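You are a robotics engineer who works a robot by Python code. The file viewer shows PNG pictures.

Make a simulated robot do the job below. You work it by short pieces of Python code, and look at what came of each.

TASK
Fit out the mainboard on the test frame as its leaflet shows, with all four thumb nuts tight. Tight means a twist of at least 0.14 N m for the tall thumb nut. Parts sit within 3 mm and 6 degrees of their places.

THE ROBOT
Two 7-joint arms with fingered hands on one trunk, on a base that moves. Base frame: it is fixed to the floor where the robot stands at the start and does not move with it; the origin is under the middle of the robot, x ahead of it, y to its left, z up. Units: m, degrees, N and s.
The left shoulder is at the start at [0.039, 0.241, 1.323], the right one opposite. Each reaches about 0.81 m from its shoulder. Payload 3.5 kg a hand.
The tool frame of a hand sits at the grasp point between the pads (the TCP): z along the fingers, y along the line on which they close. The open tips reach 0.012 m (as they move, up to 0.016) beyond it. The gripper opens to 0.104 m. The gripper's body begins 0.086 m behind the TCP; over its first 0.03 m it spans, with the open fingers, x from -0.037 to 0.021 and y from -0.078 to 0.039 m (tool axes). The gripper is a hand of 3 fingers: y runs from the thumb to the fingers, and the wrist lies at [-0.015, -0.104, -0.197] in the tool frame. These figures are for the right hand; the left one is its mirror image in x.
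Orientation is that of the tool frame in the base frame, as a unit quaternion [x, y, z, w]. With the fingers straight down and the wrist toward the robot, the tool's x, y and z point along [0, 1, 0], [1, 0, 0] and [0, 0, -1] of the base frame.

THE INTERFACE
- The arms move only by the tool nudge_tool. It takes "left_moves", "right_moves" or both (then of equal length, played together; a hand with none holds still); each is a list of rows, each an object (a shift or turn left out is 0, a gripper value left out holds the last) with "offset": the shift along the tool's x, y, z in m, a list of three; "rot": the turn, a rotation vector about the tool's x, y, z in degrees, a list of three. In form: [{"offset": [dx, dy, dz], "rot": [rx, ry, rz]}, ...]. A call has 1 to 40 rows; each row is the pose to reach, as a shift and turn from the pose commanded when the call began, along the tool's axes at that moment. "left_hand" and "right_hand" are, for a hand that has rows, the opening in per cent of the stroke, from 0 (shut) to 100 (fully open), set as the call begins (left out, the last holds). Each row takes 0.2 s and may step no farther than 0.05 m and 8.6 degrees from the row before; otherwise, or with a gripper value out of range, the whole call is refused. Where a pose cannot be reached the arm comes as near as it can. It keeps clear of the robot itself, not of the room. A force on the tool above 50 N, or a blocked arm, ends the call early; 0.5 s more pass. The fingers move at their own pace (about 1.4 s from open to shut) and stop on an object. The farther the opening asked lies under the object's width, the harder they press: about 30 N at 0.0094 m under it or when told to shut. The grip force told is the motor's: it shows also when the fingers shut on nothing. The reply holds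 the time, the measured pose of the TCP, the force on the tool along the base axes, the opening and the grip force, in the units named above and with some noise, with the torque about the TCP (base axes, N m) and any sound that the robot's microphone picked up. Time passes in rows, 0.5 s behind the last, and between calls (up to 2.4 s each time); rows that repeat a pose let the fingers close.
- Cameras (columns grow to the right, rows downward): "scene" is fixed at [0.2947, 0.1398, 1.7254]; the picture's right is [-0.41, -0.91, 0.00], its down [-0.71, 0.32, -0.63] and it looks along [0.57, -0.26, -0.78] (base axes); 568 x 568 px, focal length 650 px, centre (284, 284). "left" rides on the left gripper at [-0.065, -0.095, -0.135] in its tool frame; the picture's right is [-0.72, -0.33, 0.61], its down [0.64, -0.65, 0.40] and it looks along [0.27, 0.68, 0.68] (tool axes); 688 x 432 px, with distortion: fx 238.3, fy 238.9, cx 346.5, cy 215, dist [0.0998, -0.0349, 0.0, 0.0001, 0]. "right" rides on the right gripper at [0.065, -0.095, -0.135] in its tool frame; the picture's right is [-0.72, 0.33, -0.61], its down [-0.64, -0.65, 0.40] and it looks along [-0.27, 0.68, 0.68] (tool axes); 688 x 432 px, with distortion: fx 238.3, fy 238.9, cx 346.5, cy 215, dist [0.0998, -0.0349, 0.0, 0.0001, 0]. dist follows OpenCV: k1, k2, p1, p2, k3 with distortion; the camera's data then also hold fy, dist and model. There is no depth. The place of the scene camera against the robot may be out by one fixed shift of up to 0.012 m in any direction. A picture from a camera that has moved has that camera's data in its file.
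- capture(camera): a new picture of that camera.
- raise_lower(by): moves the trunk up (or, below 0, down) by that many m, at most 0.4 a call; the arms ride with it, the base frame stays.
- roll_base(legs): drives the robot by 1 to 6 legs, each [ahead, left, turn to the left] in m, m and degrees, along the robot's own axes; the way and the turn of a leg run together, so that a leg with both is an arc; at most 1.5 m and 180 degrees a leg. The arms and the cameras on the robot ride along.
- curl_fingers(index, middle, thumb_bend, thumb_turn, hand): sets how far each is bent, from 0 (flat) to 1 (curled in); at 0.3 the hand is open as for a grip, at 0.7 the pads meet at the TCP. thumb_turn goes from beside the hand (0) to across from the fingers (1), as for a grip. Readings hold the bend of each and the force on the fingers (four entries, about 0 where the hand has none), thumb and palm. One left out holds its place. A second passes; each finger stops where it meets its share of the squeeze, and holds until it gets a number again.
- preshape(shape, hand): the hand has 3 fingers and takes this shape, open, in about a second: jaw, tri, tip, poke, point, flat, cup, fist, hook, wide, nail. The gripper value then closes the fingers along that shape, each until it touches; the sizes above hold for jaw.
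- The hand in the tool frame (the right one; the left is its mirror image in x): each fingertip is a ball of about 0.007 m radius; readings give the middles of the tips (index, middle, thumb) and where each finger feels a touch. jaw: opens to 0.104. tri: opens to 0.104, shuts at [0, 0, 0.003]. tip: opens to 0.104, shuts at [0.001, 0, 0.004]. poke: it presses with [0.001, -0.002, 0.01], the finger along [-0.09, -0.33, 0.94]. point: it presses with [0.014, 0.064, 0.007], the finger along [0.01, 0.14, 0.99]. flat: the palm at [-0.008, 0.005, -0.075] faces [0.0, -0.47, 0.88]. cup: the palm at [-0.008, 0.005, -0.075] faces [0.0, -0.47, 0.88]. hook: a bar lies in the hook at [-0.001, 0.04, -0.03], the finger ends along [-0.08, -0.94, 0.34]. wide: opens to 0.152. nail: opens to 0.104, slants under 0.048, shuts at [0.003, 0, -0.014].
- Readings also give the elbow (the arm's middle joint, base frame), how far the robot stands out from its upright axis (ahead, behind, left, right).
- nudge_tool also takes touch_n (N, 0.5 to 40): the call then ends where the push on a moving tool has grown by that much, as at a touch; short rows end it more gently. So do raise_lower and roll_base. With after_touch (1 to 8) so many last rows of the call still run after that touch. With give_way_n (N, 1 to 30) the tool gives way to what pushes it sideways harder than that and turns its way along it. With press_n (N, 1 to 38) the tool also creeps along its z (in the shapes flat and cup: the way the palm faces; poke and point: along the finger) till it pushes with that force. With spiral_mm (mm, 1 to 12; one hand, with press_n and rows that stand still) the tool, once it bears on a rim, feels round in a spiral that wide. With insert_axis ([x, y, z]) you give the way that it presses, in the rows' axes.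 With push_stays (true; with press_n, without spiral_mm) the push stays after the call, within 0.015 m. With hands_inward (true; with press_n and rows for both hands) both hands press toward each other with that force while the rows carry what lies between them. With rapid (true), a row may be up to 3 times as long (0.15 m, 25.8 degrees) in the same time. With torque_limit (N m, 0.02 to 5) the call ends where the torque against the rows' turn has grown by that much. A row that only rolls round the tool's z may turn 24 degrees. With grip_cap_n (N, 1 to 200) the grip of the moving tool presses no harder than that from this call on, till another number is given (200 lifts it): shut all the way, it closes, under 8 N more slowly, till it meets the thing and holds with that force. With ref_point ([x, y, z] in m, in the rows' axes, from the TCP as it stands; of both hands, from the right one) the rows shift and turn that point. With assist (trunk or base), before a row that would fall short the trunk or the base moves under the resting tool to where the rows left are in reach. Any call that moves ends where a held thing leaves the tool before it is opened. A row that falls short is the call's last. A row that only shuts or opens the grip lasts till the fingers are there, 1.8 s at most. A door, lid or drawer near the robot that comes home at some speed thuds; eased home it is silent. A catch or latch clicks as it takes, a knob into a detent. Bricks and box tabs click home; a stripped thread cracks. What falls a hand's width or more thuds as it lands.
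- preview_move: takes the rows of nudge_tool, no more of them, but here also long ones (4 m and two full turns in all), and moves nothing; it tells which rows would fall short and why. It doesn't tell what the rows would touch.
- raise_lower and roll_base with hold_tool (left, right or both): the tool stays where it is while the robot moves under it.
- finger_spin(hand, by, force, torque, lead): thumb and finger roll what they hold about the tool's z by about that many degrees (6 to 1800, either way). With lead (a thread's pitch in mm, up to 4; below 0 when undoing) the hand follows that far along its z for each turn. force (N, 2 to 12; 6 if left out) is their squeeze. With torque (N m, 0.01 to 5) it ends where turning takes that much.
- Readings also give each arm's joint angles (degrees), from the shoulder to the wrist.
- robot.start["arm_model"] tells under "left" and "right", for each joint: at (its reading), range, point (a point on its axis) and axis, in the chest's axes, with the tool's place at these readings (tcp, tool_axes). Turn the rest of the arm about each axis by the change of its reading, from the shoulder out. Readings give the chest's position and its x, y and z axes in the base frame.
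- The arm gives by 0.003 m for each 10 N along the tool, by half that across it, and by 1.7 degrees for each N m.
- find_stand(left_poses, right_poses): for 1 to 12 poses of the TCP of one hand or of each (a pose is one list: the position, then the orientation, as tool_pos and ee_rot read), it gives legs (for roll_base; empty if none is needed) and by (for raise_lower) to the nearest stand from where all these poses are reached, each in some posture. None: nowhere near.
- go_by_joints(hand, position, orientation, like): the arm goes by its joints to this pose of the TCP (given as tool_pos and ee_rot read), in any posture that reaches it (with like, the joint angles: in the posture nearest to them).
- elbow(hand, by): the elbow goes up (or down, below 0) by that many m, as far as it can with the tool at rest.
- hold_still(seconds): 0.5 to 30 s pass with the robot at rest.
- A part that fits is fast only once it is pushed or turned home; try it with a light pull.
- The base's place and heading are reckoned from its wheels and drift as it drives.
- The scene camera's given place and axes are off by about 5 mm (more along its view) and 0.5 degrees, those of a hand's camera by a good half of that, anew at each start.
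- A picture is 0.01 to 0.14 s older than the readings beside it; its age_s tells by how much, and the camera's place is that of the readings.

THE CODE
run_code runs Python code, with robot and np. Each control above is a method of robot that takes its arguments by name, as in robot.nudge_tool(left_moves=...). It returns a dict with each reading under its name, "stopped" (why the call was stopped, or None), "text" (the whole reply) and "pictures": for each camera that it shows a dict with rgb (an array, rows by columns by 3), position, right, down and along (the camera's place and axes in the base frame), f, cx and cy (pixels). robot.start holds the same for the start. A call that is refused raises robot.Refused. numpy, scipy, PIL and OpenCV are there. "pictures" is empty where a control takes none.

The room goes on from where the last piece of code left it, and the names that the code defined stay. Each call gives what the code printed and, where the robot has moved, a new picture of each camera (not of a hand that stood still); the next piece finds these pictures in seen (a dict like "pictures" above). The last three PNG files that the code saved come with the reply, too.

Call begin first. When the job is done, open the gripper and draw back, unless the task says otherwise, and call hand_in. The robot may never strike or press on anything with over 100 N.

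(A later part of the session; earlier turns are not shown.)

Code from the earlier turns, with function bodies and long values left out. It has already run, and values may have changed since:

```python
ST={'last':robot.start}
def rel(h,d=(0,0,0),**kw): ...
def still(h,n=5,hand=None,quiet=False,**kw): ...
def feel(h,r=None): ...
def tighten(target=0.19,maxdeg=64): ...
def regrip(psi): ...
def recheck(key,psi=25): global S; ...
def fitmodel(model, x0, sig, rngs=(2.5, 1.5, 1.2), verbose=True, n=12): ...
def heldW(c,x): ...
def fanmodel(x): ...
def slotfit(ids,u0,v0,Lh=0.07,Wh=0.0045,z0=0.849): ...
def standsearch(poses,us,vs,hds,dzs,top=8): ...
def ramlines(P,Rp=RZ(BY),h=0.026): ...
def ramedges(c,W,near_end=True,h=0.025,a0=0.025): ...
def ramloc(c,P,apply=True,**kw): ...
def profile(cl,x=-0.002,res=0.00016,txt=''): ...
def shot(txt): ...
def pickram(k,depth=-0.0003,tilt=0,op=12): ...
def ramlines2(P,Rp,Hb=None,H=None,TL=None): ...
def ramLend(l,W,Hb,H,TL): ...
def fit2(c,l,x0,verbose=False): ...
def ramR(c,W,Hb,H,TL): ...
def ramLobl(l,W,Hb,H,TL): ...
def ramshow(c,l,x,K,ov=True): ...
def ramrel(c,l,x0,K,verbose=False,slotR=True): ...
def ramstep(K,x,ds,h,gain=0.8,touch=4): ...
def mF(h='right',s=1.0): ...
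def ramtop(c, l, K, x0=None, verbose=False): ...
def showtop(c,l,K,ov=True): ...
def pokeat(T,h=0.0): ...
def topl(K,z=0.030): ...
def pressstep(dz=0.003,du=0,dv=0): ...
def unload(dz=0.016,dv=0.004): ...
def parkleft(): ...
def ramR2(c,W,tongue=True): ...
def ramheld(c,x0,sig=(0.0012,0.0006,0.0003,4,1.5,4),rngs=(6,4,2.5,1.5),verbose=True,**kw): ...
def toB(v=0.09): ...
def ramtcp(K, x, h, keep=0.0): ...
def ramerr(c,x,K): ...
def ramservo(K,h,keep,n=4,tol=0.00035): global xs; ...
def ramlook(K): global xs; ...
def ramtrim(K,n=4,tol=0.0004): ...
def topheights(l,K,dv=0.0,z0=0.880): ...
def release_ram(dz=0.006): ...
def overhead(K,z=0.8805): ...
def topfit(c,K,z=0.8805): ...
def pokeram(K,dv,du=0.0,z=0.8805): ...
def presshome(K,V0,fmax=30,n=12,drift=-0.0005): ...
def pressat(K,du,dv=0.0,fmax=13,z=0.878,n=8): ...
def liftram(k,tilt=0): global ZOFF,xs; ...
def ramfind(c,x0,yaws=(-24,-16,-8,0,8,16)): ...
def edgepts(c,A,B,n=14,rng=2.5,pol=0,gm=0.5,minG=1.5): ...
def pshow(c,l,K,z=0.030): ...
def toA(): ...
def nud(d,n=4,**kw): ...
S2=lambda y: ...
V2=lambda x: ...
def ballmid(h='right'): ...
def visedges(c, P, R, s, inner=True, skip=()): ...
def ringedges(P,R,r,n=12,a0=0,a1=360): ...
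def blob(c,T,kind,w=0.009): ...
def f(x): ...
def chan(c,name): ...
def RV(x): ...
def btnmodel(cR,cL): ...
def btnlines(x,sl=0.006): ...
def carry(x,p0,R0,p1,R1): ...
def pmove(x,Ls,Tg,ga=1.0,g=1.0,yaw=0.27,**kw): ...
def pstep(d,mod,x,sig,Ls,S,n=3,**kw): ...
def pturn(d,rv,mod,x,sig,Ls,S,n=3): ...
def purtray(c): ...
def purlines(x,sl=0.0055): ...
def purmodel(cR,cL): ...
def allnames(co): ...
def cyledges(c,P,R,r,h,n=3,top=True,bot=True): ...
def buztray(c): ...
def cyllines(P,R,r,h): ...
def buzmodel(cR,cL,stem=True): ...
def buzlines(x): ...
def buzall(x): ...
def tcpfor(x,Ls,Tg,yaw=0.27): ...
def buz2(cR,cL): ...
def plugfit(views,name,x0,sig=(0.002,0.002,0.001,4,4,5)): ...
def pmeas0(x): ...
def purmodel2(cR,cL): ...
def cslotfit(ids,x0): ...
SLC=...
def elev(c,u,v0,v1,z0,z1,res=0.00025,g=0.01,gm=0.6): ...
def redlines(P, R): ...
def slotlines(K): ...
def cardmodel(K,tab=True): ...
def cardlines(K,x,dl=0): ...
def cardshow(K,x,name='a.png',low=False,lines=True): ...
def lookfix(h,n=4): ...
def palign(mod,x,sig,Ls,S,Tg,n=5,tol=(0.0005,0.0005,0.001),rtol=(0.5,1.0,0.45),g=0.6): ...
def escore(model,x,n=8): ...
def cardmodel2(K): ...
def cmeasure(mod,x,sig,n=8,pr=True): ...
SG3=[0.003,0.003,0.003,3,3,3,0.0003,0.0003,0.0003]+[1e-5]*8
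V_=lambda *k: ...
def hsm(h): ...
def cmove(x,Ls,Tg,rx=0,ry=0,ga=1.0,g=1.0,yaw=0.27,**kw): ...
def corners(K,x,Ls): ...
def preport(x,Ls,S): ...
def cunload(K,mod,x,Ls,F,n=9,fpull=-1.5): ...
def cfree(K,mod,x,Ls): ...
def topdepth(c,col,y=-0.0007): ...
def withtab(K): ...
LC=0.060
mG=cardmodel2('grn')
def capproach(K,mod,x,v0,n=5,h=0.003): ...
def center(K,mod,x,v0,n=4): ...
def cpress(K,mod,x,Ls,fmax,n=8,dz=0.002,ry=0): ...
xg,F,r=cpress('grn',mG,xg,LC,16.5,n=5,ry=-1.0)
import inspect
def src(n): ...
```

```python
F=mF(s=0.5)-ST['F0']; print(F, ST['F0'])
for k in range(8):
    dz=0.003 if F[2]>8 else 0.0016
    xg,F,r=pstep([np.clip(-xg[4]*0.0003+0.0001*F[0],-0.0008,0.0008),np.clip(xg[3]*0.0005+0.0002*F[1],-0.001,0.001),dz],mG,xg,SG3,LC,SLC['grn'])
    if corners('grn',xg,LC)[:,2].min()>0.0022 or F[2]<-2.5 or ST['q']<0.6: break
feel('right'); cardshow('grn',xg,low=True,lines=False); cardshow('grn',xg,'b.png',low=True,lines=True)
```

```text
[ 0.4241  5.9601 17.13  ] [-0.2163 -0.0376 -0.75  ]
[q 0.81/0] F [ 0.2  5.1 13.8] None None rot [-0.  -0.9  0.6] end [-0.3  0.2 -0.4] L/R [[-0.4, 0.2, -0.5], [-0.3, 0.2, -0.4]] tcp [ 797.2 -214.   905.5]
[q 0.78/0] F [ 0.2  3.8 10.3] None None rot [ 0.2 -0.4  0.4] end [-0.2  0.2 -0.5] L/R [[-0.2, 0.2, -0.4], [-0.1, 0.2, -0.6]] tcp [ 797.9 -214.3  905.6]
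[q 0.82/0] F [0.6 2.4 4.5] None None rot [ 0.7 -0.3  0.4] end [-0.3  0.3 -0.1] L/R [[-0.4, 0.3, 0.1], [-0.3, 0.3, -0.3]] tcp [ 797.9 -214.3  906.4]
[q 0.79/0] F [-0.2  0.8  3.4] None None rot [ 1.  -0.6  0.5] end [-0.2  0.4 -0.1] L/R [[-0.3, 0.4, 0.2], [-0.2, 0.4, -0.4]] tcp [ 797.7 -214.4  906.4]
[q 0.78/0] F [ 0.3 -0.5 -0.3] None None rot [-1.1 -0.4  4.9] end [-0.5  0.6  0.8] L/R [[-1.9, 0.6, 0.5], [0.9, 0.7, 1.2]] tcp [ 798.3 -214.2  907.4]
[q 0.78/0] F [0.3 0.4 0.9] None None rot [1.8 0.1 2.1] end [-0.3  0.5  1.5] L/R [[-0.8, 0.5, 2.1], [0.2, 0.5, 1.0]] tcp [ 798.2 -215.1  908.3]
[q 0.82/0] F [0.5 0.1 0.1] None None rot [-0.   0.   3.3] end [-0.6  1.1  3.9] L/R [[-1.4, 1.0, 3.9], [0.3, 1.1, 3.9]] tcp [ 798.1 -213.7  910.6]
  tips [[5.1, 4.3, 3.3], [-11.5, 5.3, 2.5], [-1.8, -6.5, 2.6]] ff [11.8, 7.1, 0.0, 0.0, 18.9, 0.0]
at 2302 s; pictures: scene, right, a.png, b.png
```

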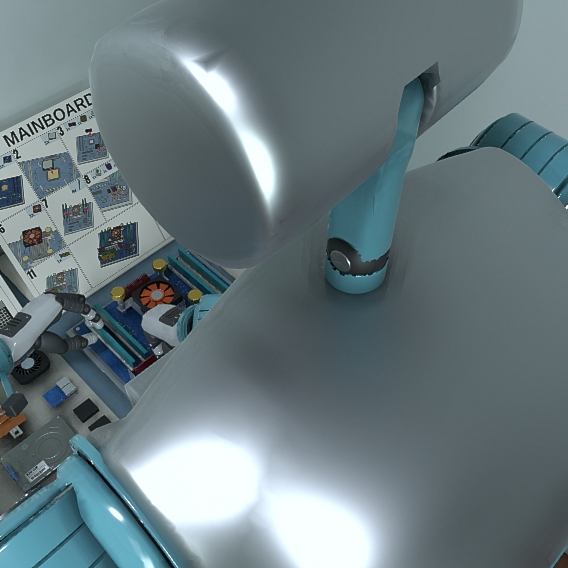

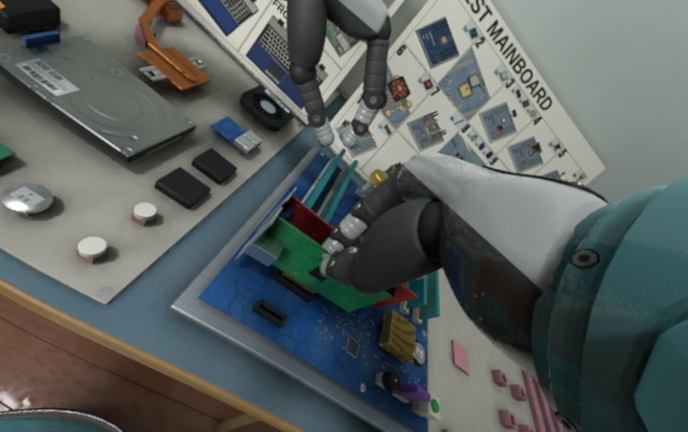

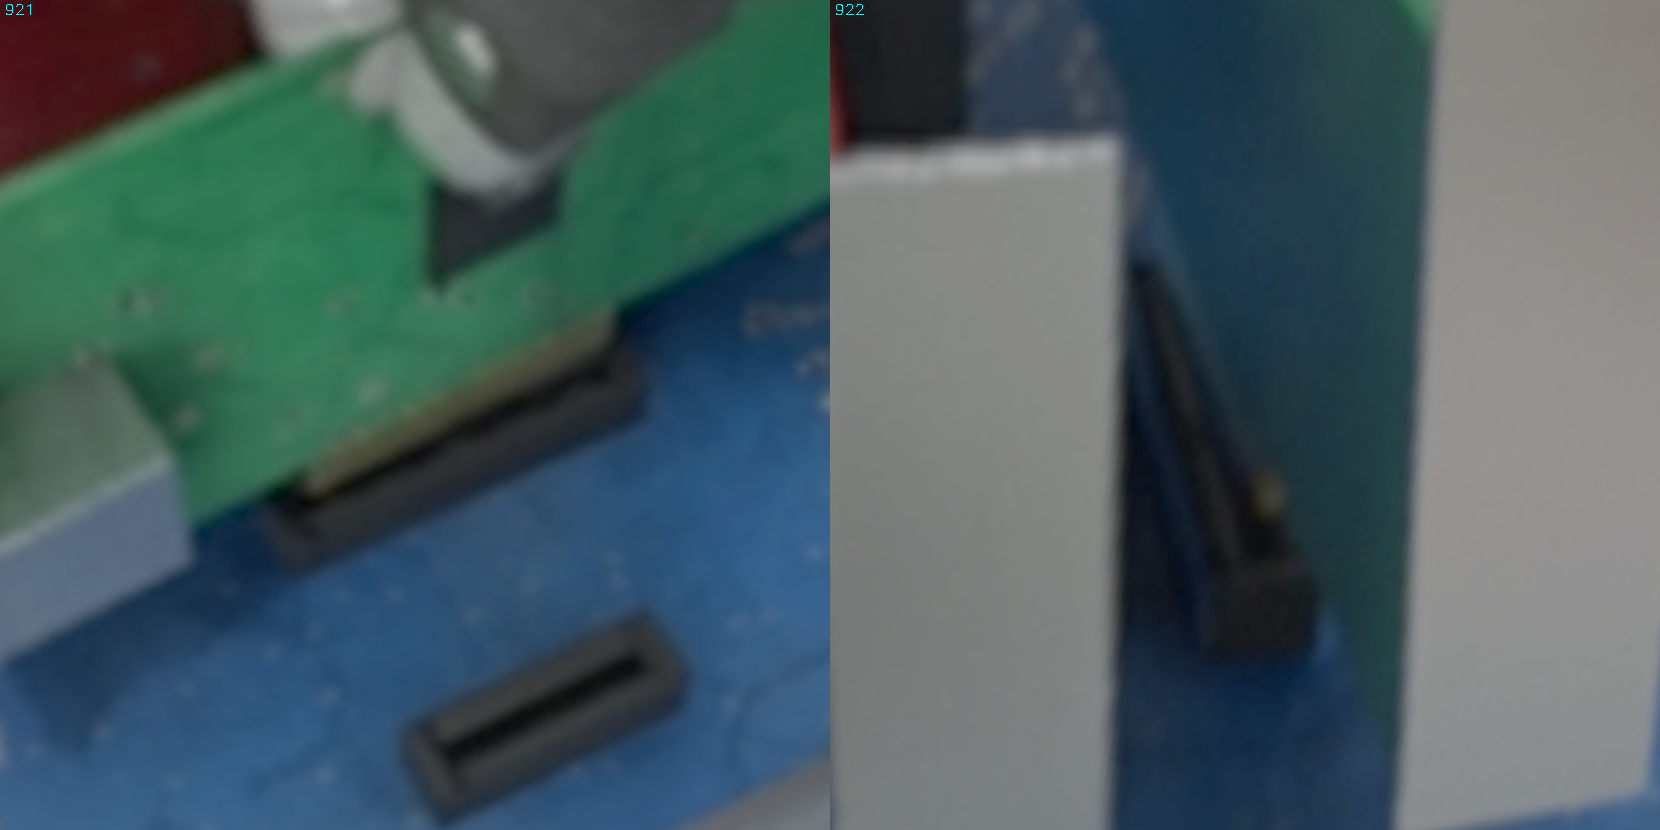

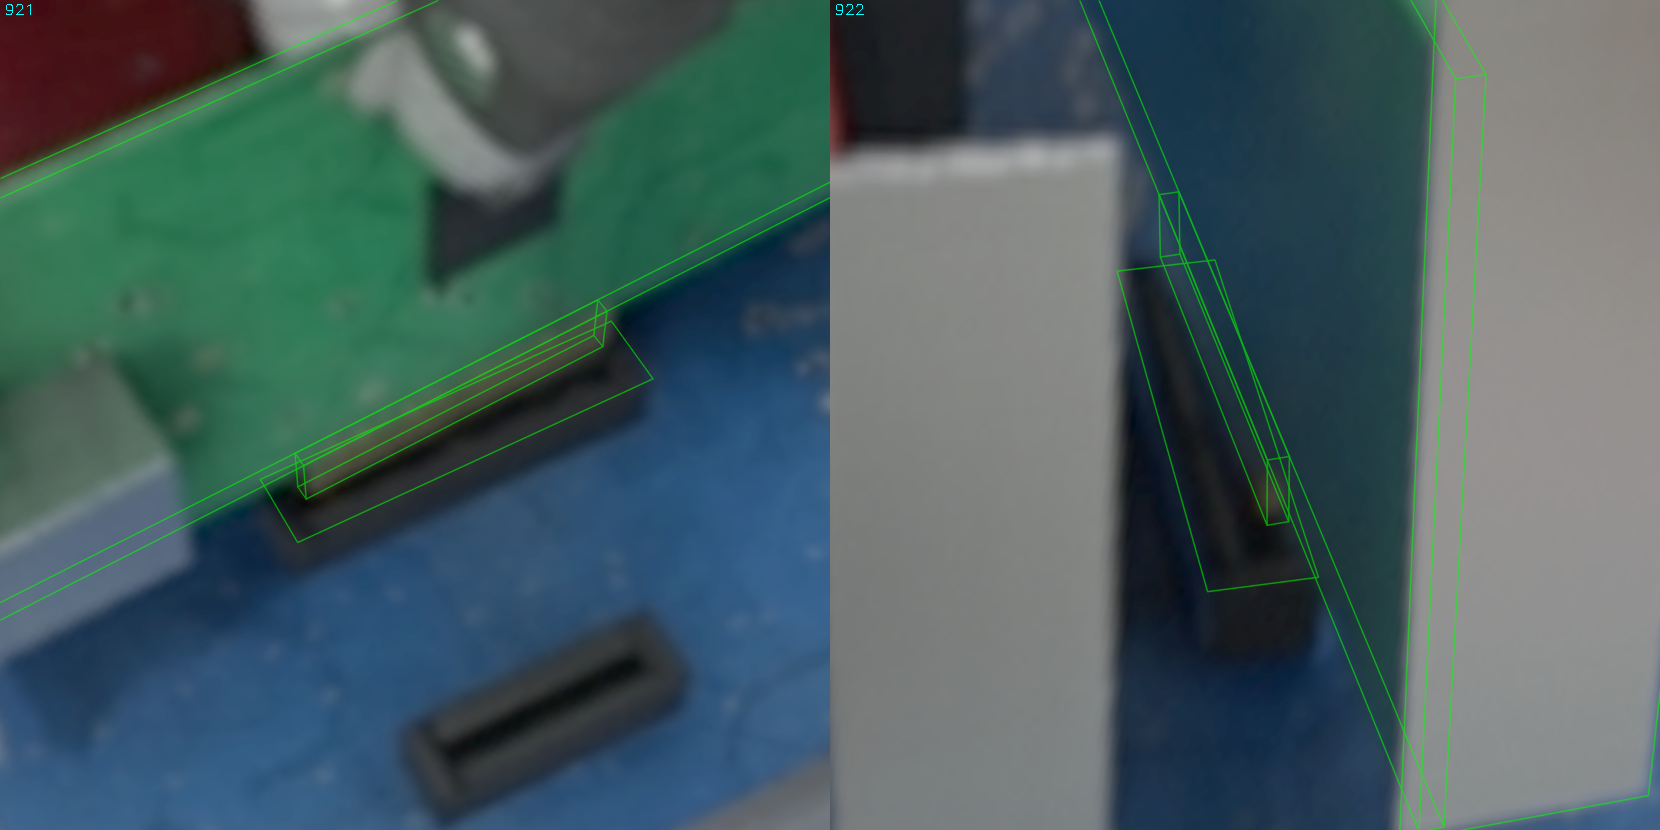

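```python
xg=capproach('grn',mG,xg,0.0009)
ST['F0']=mF(s=1.0); print(ST['F0'])
xg=center('grn',mG,xg,0.0009)
cardshow('grn',xg,low=True,lines=False)
```

```text
[q 0.80/0] rot [-0.2 -0.1 -0.5] end [-0.6 -0.3  3.1] L/R [[-0.4, -0.3, 3.1], [-0.8, -0.3, 3.2]] tcp [ 797.7 -214.4  910.2]
[q 0.79/0] rot [-0.3 -0.  -0.1] end [0.4 0.8 3.2] L/R [[0.5, 0.8, 3.1], [0.2, 0.8, 3.3]] tcp [ 798.7 -213.4  910.1]
[q 0.79/0] rot [-0.1  0.1 -0. ] end [-0.2  1.   2.9] L/R [[-0.1, 1.0, 2.9], [-0.3, 1.0, 3.0]] tcp [ 798.3 -213.6  909.9]
  tips [[4.1, 3.9, 2.2], [-11.5, 5.3, 2.5], [-1.8, -6.5, 2.6]] ff [12.3, 6.0, 0.0, 0.0, 18.3, 0.0]
[-0.1268 -0.3156 -0.3   ]
[q 0.80/0] F [ 0.1 -0.   0.7] None None rot [-0.2  0.4 -0.3] end [-0.3  1.2  1.9] L/R [[-0.2, 1.2, 1.9], [-0.5, 1.2, 2.0]] tcp [ 798.4 -213.2  908.9]
[q 0.78/0] F [0.3 0.7 3.2] None None rot [ 0.4 -0.4 -0.2] end [-0.2  1.   0.4] L/R [[-0.0, 1.0, 0.5], [-0.3, 1.0, 0.3]] tcp [ 797.7 -213.8  907.3]
at 2308 s; pictures: scene, right, a.png
```

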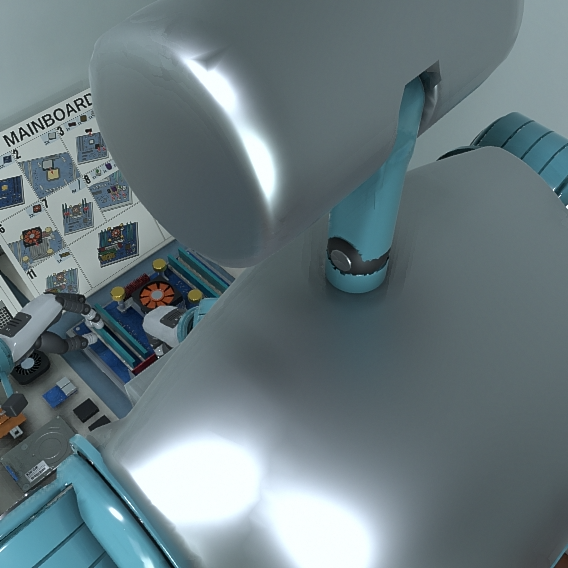

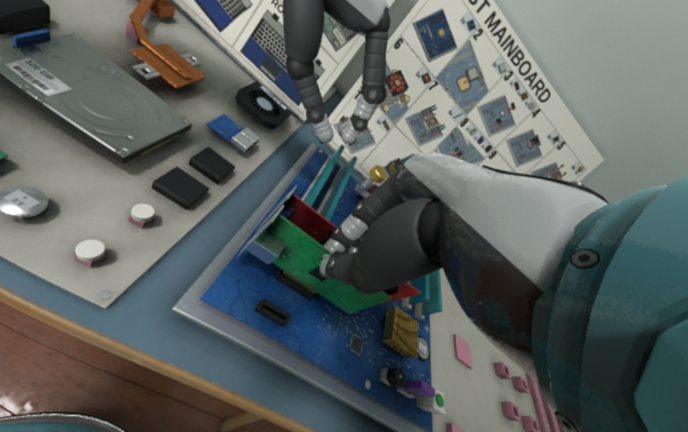

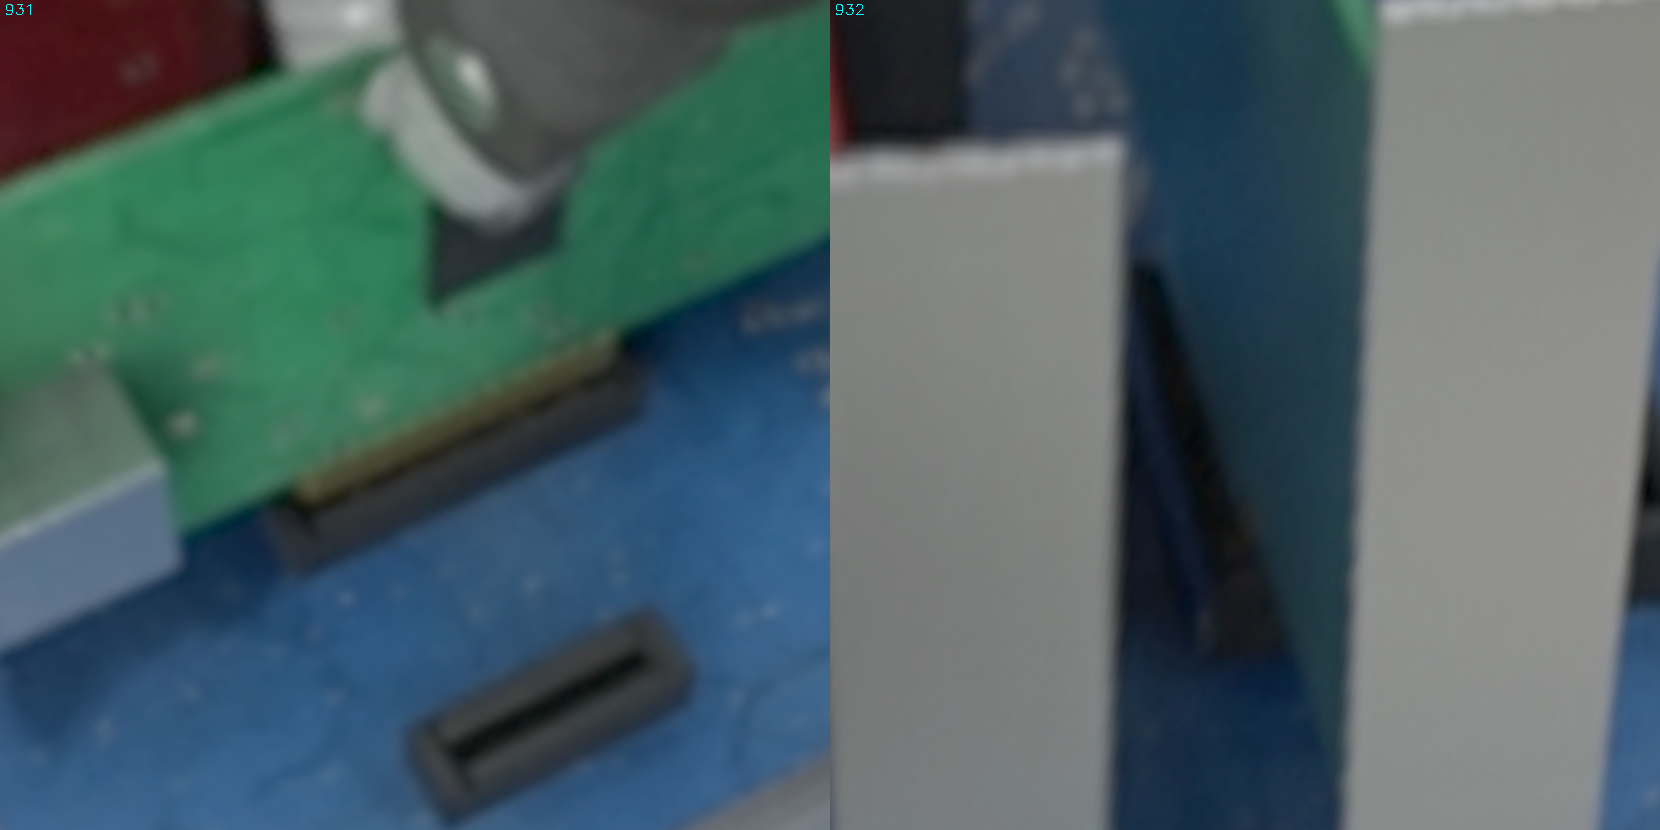

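```python
xg,F,r=cpress('grn',mG,xg,LC,10,n=4,dz=0.002,ry=-0.5)
cardshow('grn',xg,low=True,lines=False)
```

```text
[q 0.76/0] F [-0.1  0.8  4.9] None None rot [ 0.5  0.5 -0.4] end [-0.3  1.1  0.3] L/R [[-0.1, 1.1, 0.4], [-0.5, 1.1, 0.1]] tcp [ 798.5 -214.1  906.9]
[q 0.76/0] F [0.2 0.6 7. ] None None rot [ 0.  -0.4 -0.4] end [-0.3  1.  -0.4] L/R [[-0.1, 1.0, -0.4], [-0.5, 1.0, -0.4]] tcp [ 797.6 -213.6  906.2]
[q 0.79/0] F [-0.3  0.7  9.7] None None rot [-0.5 -0.  -0.7] end [-0.3  1.  -0.8] L/R [[-0.0, 0.9, -1.0], [-0.6, 1.0, -0.7]] tcp [ 797.9 -213.1  905.6]
[q 0.79/0] F [-0.1  0.7 11. ] None None rot [-0.5  0.2 -0.5] end [-0.3  0.9 -1.5] L/R [[-0.0, 0.9, -1.7], [-0.5, 0.9, -1.4]] tcp [ 798.1 -212.9  904.7]
  tips [[4.1, 3.9, 2.2], [-11.5, 5.3, 2.5], [-1.8, -6.5, 2.6]] ff [13.5, 7.7, 0.0, 0.1, 21.3, 0.0]
at 2315 s; pictures: scene, a.png
```

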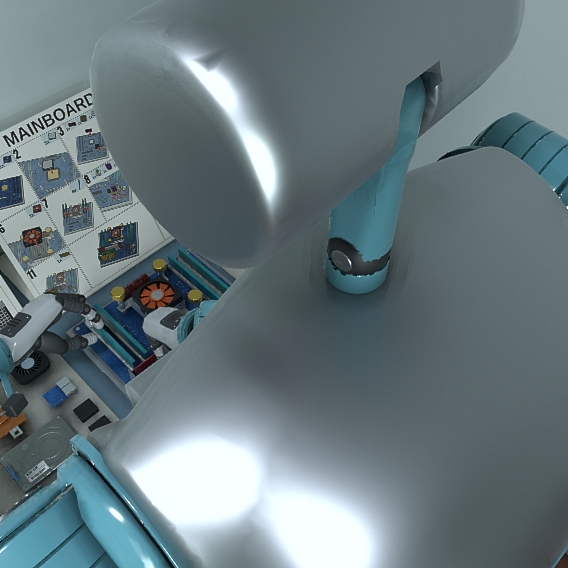

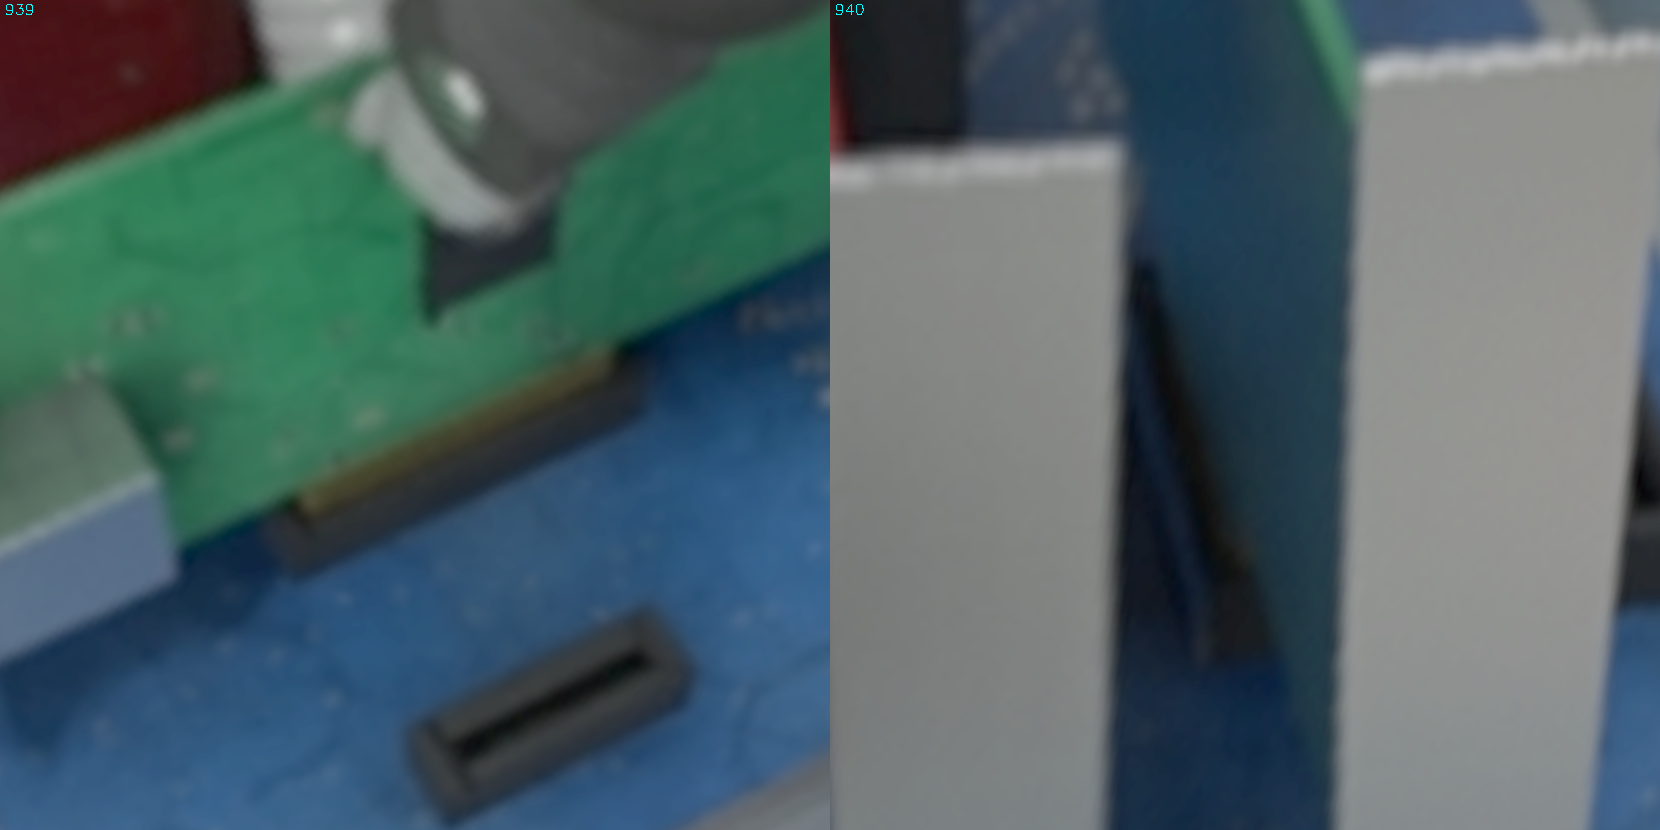

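```python
xg,F,r=cpress('grn',mG,xg,LC,18,n=5,dz=0.002,ry=-0.5)
cardshow('grn',xg,low=True,lines=False)
```

```text
[q 0.81/0] F [ 0.1  0.8 13.6] None None rot [-0.2 -0.  -0.4] end [-0.3  0.8 -2.2] L/R [[-0.1, 0.8, -2.3], [-0.5, 0.8, -2.2]] tcp [ 797.9 -213.3  903.7]
[q 0.79/0] F [ 0.1  1.1 16.2] None None rot [ 0.4 -0.4 -0.7] end [-0.   0.7 -3.2] L/R [[0.3, 0.7, -3.1], [-0.3, 0.7, -3.3]] tcp [ 797.9 -214.2  902.5]
[q 0.80/0] F [-0.5  2.  15.8] snap None rot [ 0.2 -0.1 -1.1] end [-0.1  0.8 -5.6] L/R [[0.3, 0.8, -5.5], [-0.5, 0.8, -5.7]] tcp [ 798.1 -214.1  900.2]
  tips [[4.1, 3.9, 2.2], [-11.5, 5.3, 2.5], [-1.8, -6.5, 2.6]] ff [14.2, 8.6, 0.0, 0.1, 22.4, 0.0]
at 2319 s; pictures: scene, right, a.png
```

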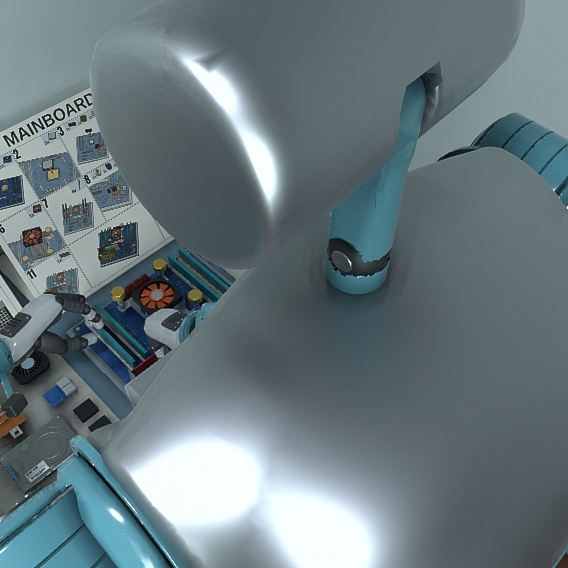

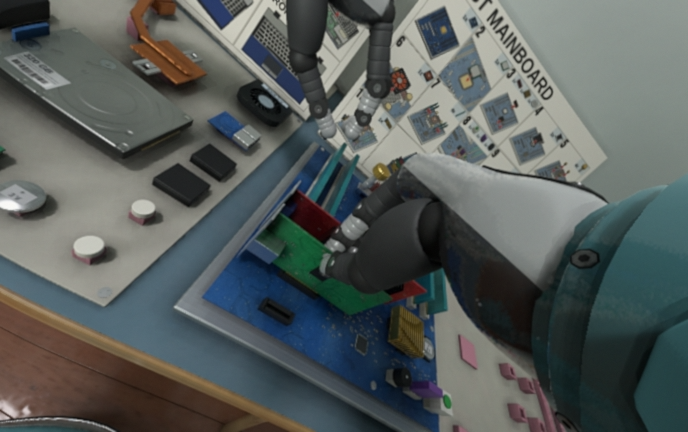

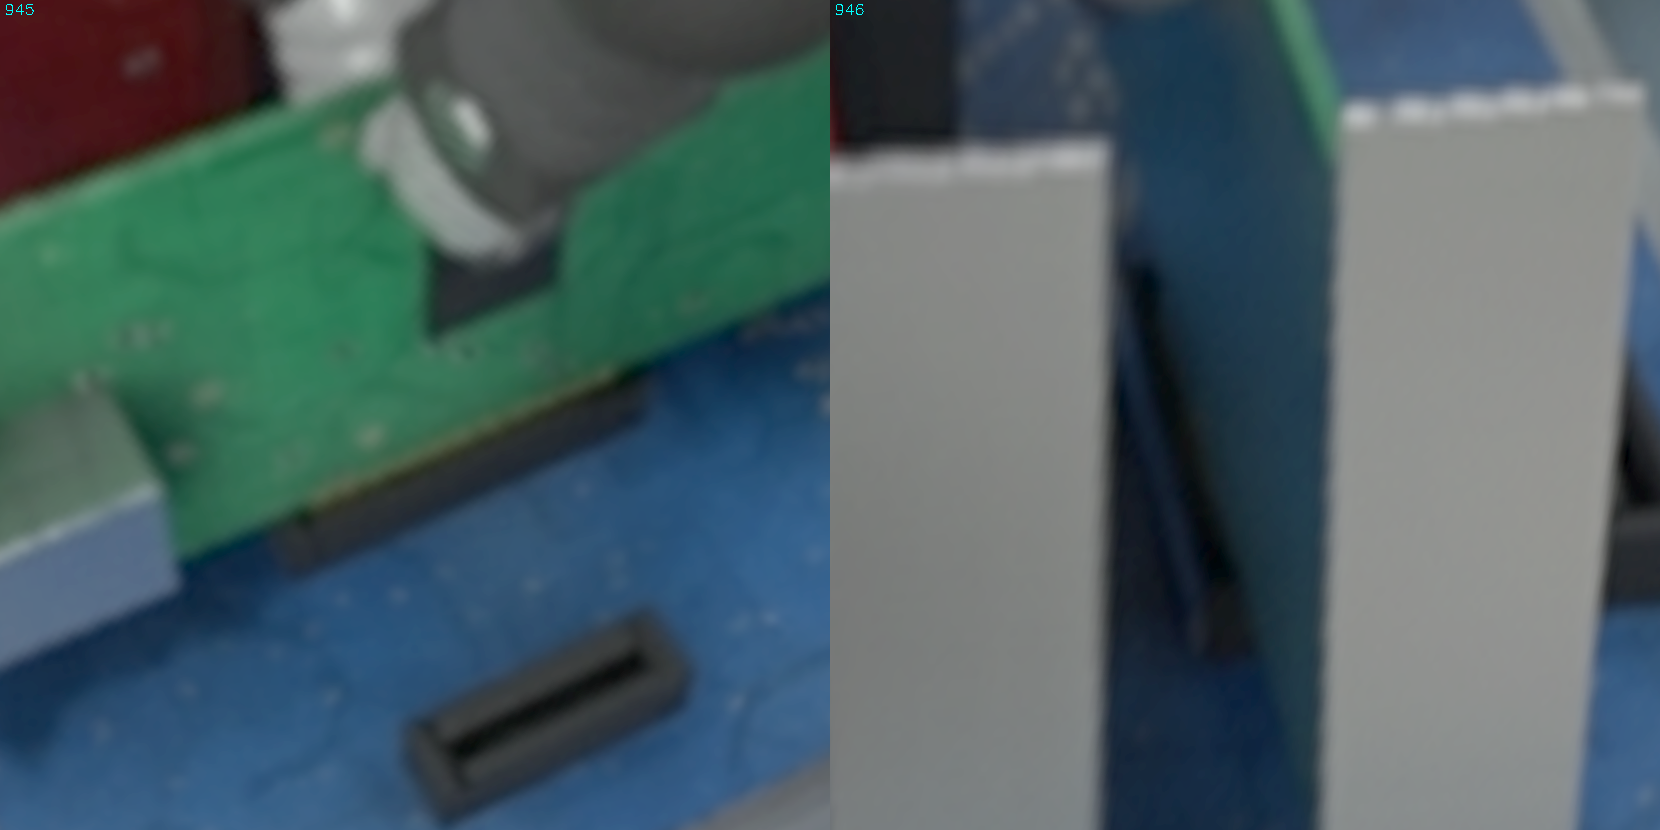

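```python
xg,F,r=cunload('grn',mG,xg,LC,F)
print(r['right_opening'] if 'right_opening' in r else [k for k in r.keys()])
cardshow('grn',xg,lines=False)
```

```text
[q 0.82/0] F [ 0.4  2.6 10.1] None None rot [ 0.1 -1.  -1. ] end [-0.2  0.7 -5.5] L/R [[0.2, 0.7, -5.5], [-0.5, 0.7, -5.6]] tcp [ 797.2 -213.9  900.7]
[q 0.79/0] F [0.2 0.8 5.1] None None rot [ 0.1 -0.7 -1. ] end [-0.2  0.7 -5.6] L/R [[0.2, 0.7, -5.5], [-0.5, 0.7, -5.6]] tcp [ 797.5 -213.9  901. ]
[q 0.79/0] F [0.6 3.  3.1] None None rot [ 0.2 -1.2 -0.9] end [-0.1  0.6 -5.6] L/R [[0.2, 0.6, -5.5], [-0.5, 0.6, -5.6]] tcp [ 797.1 -214.1  901. ]
[q 0.82/0] F [-0.2 -0.3 -2.2] None None rot [-0.1  0.1 -0.9] end [-0.3  0.9 -5.2] L/R [[0.1, 0.9, -5.2], [-0.6, 0.9, -5.2]] tcp [ 798.3 -213.5  901.7]
  tips [[4.1, 3.9, 2.2], [-11.5, 5.3, 2.5], [-0.7, -6.3, 2.2]] ff [11.9, 5.7, 0.0, 0.0, 17.9, 0.0]
0.0003
at 2325 s; pictures: scene, a.png
```

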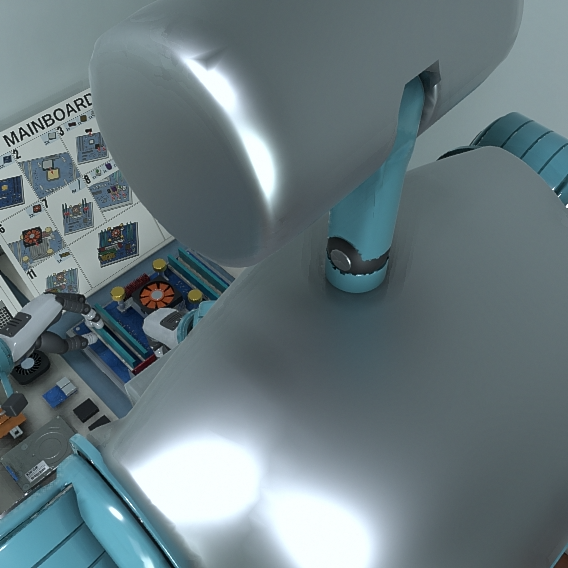

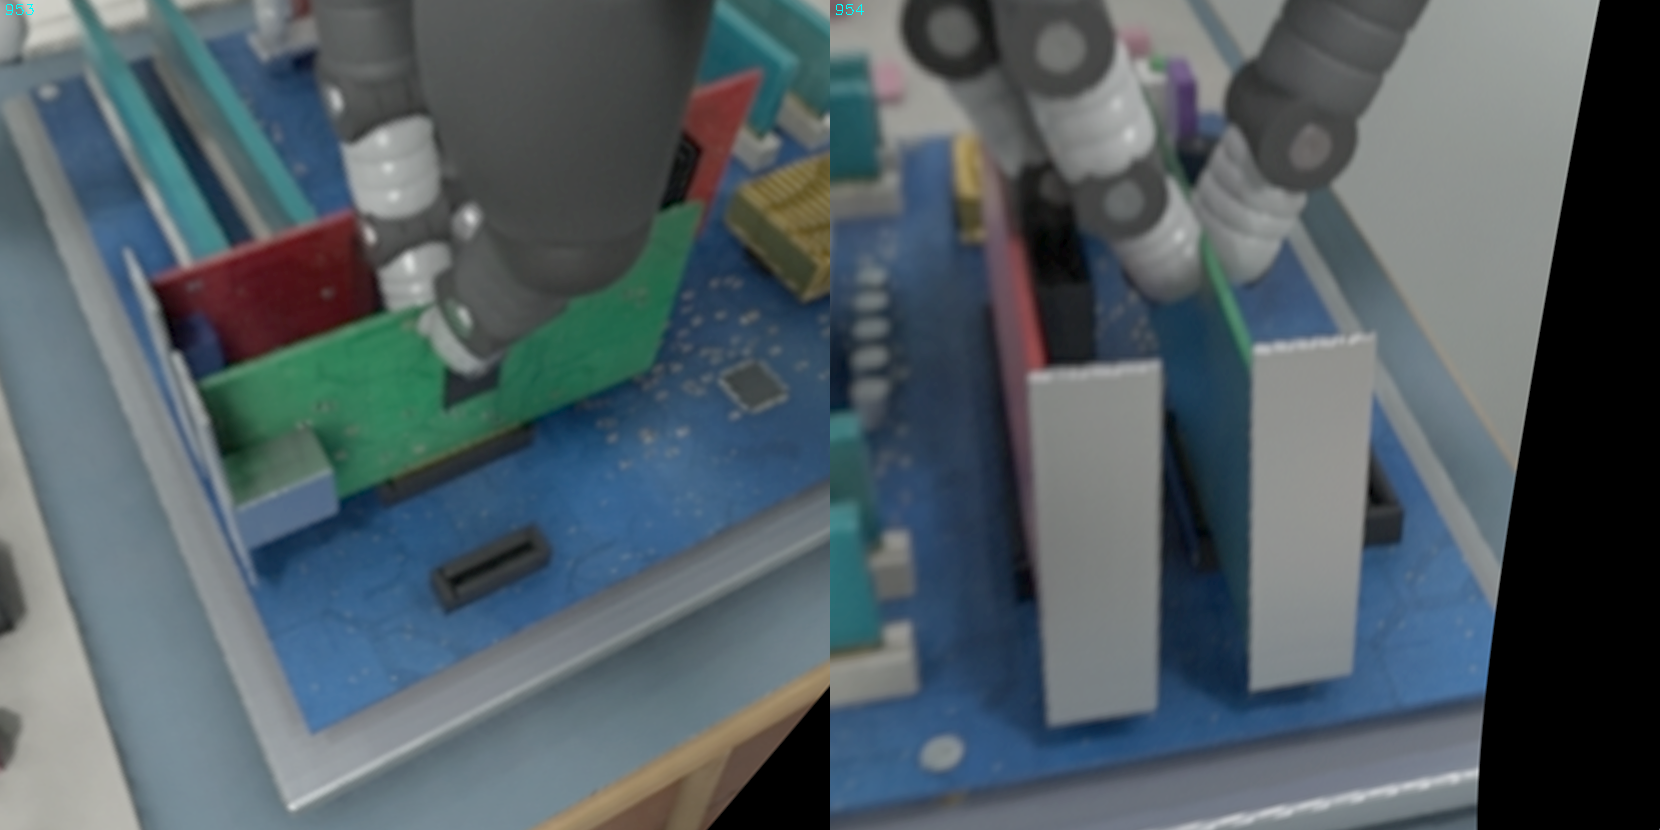

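```python
xg,F,r=pstep([0,0,-0.001],mG,xg,SG3,LC,SLC['grn'])
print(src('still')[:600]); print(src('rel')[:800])
r=still('right',6,hand=7); print(r['right_opening'], np.round(mF(s=0.5)-ST['F0'],1)); feel('right')
xg=cfree('grn',mG,xg,LC); cardshow('grn',xg,lines=False)
```

```text
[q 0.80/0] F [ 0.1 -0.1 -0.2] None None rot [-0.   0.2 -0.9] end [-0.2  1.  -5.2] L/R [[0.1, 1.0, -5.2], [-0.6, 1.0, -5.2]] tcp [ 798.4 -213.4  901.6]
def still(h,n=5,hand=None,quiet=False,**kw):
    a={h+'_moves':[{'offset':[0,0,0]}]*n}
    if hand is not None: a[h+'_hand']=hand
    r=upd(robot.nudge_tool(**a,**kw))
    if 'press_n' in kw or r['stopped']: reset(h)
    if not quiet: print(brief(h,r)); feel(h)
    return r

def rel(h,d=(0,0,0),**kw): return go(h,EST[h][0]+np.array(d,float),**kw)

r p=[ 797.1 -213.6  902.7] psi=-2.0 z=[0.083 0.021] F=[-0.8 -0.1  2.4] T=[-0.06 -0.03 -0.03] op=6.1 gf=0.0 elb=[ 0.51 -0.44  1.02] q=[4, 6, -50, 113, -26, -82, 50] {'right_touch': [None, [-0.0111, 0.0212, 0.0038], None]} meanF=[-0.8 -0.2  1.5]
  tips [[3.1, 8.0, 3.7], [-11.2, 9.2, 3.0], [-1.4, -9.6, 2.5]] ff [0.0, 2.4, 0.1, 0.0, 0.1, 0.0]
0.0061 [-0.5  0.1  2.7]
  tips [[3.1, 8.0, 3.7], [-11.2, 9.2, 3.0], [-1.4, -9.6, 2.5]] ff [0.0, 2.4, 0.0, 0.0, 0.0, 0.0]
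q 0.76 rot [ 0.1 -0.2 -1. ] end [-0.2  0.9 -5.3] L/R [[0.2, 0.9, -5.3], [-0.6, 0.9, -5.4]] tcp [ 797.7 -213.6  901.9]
at 2329 s; pictures: scene, right, a.png
```

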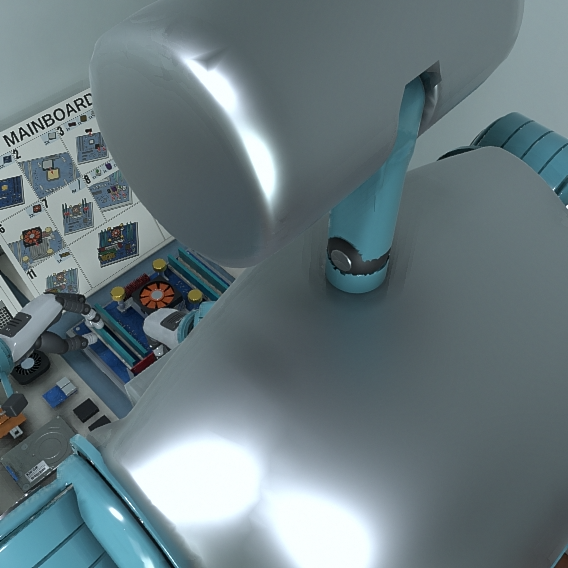

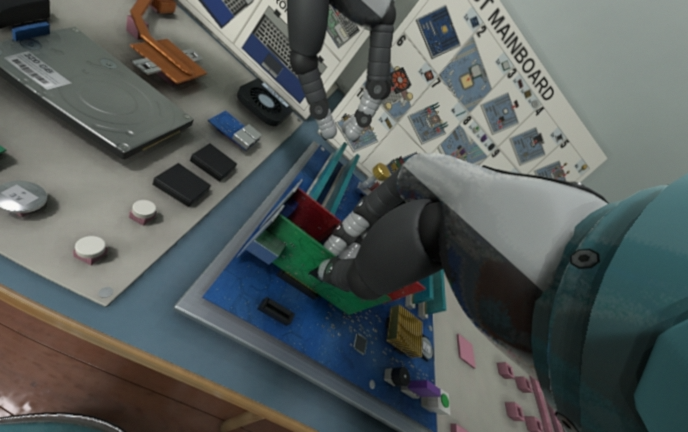

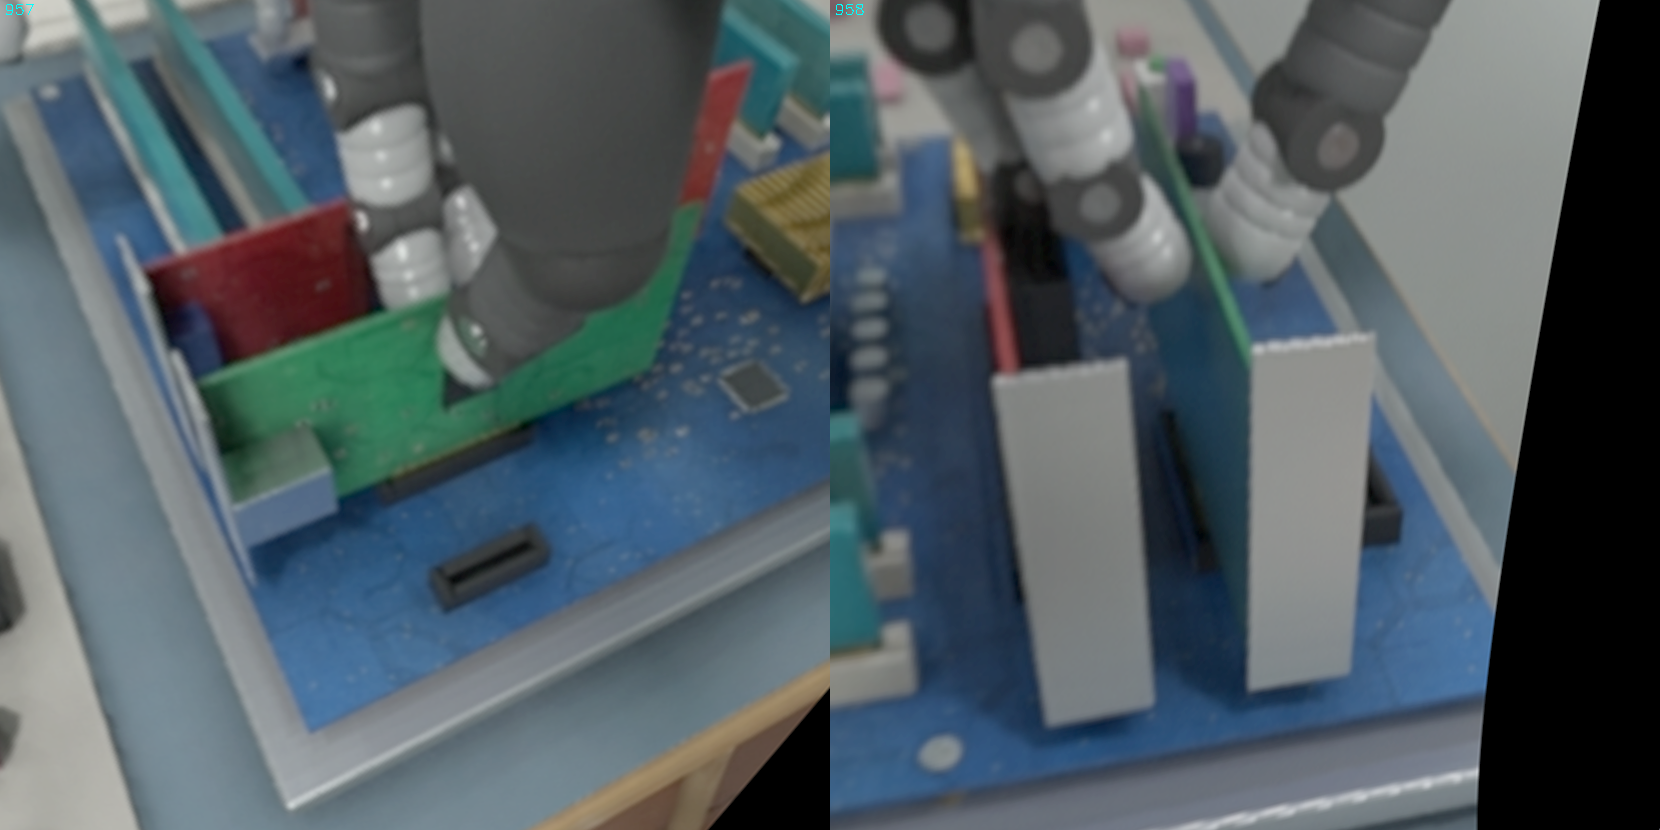

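```python
r=rel('right',(0,0,0.012),step=0.003,touch_n=4); feel('right')
r=rel('right',(0,0,0.028),step=0.007,touch_n=4); feel('right')
xg=cfree('grn',mG,xg,LC); cardshow('grn',xg,lines=False)
```

```text
r p=[ 797.  -213.   913.5] psi=-2.0 z=[0.08  0.021] F=[0.2 1.4 0.2] T=[0.02 0.03 0.02] op=6.5 gf=0.1 elb=[ 0.51 -0.44  1.02] q=[4, 5, -49, 115, -26, -84, 49]
  tips [[6.1, 9.2, 3.9], [-11.6, 10.7, 4.1], [-0.8, -11.6, 3.3]] ff [0.0, 0.0, 0.1, 0.0, 0.0, 0.1]
r p=[ 796.2 -213.2  940. ] psi=-2.0 z=[0.082 0.023] F=[-0.1 -0.3 -0.1] T=[0.03 0.02 0.  ] op=6.5 gf=0.0 elb=[ 0.51 -0.43  1.02] q=[5, 4, -49, 119, -25, -89, 46]
  tips [[6.1, 9.2, 3.9], [-11.6, 10.7, 4.1], [-0.8, -11.6, 3.3]] ff [0.1, 0.0, 0.0, 0.0, 0.0, 0.0]
q 0.83 rot [-0.  -0.2 -0.9] end [-0.2  0.8 -5. ] L/R [[0.1, 0.8, -5.0], [-0.5, 0.8, -5.0]] tcp [ 797.9 -214.3  940.9]
at 2332 s; pictures: scene, right, a.png
```

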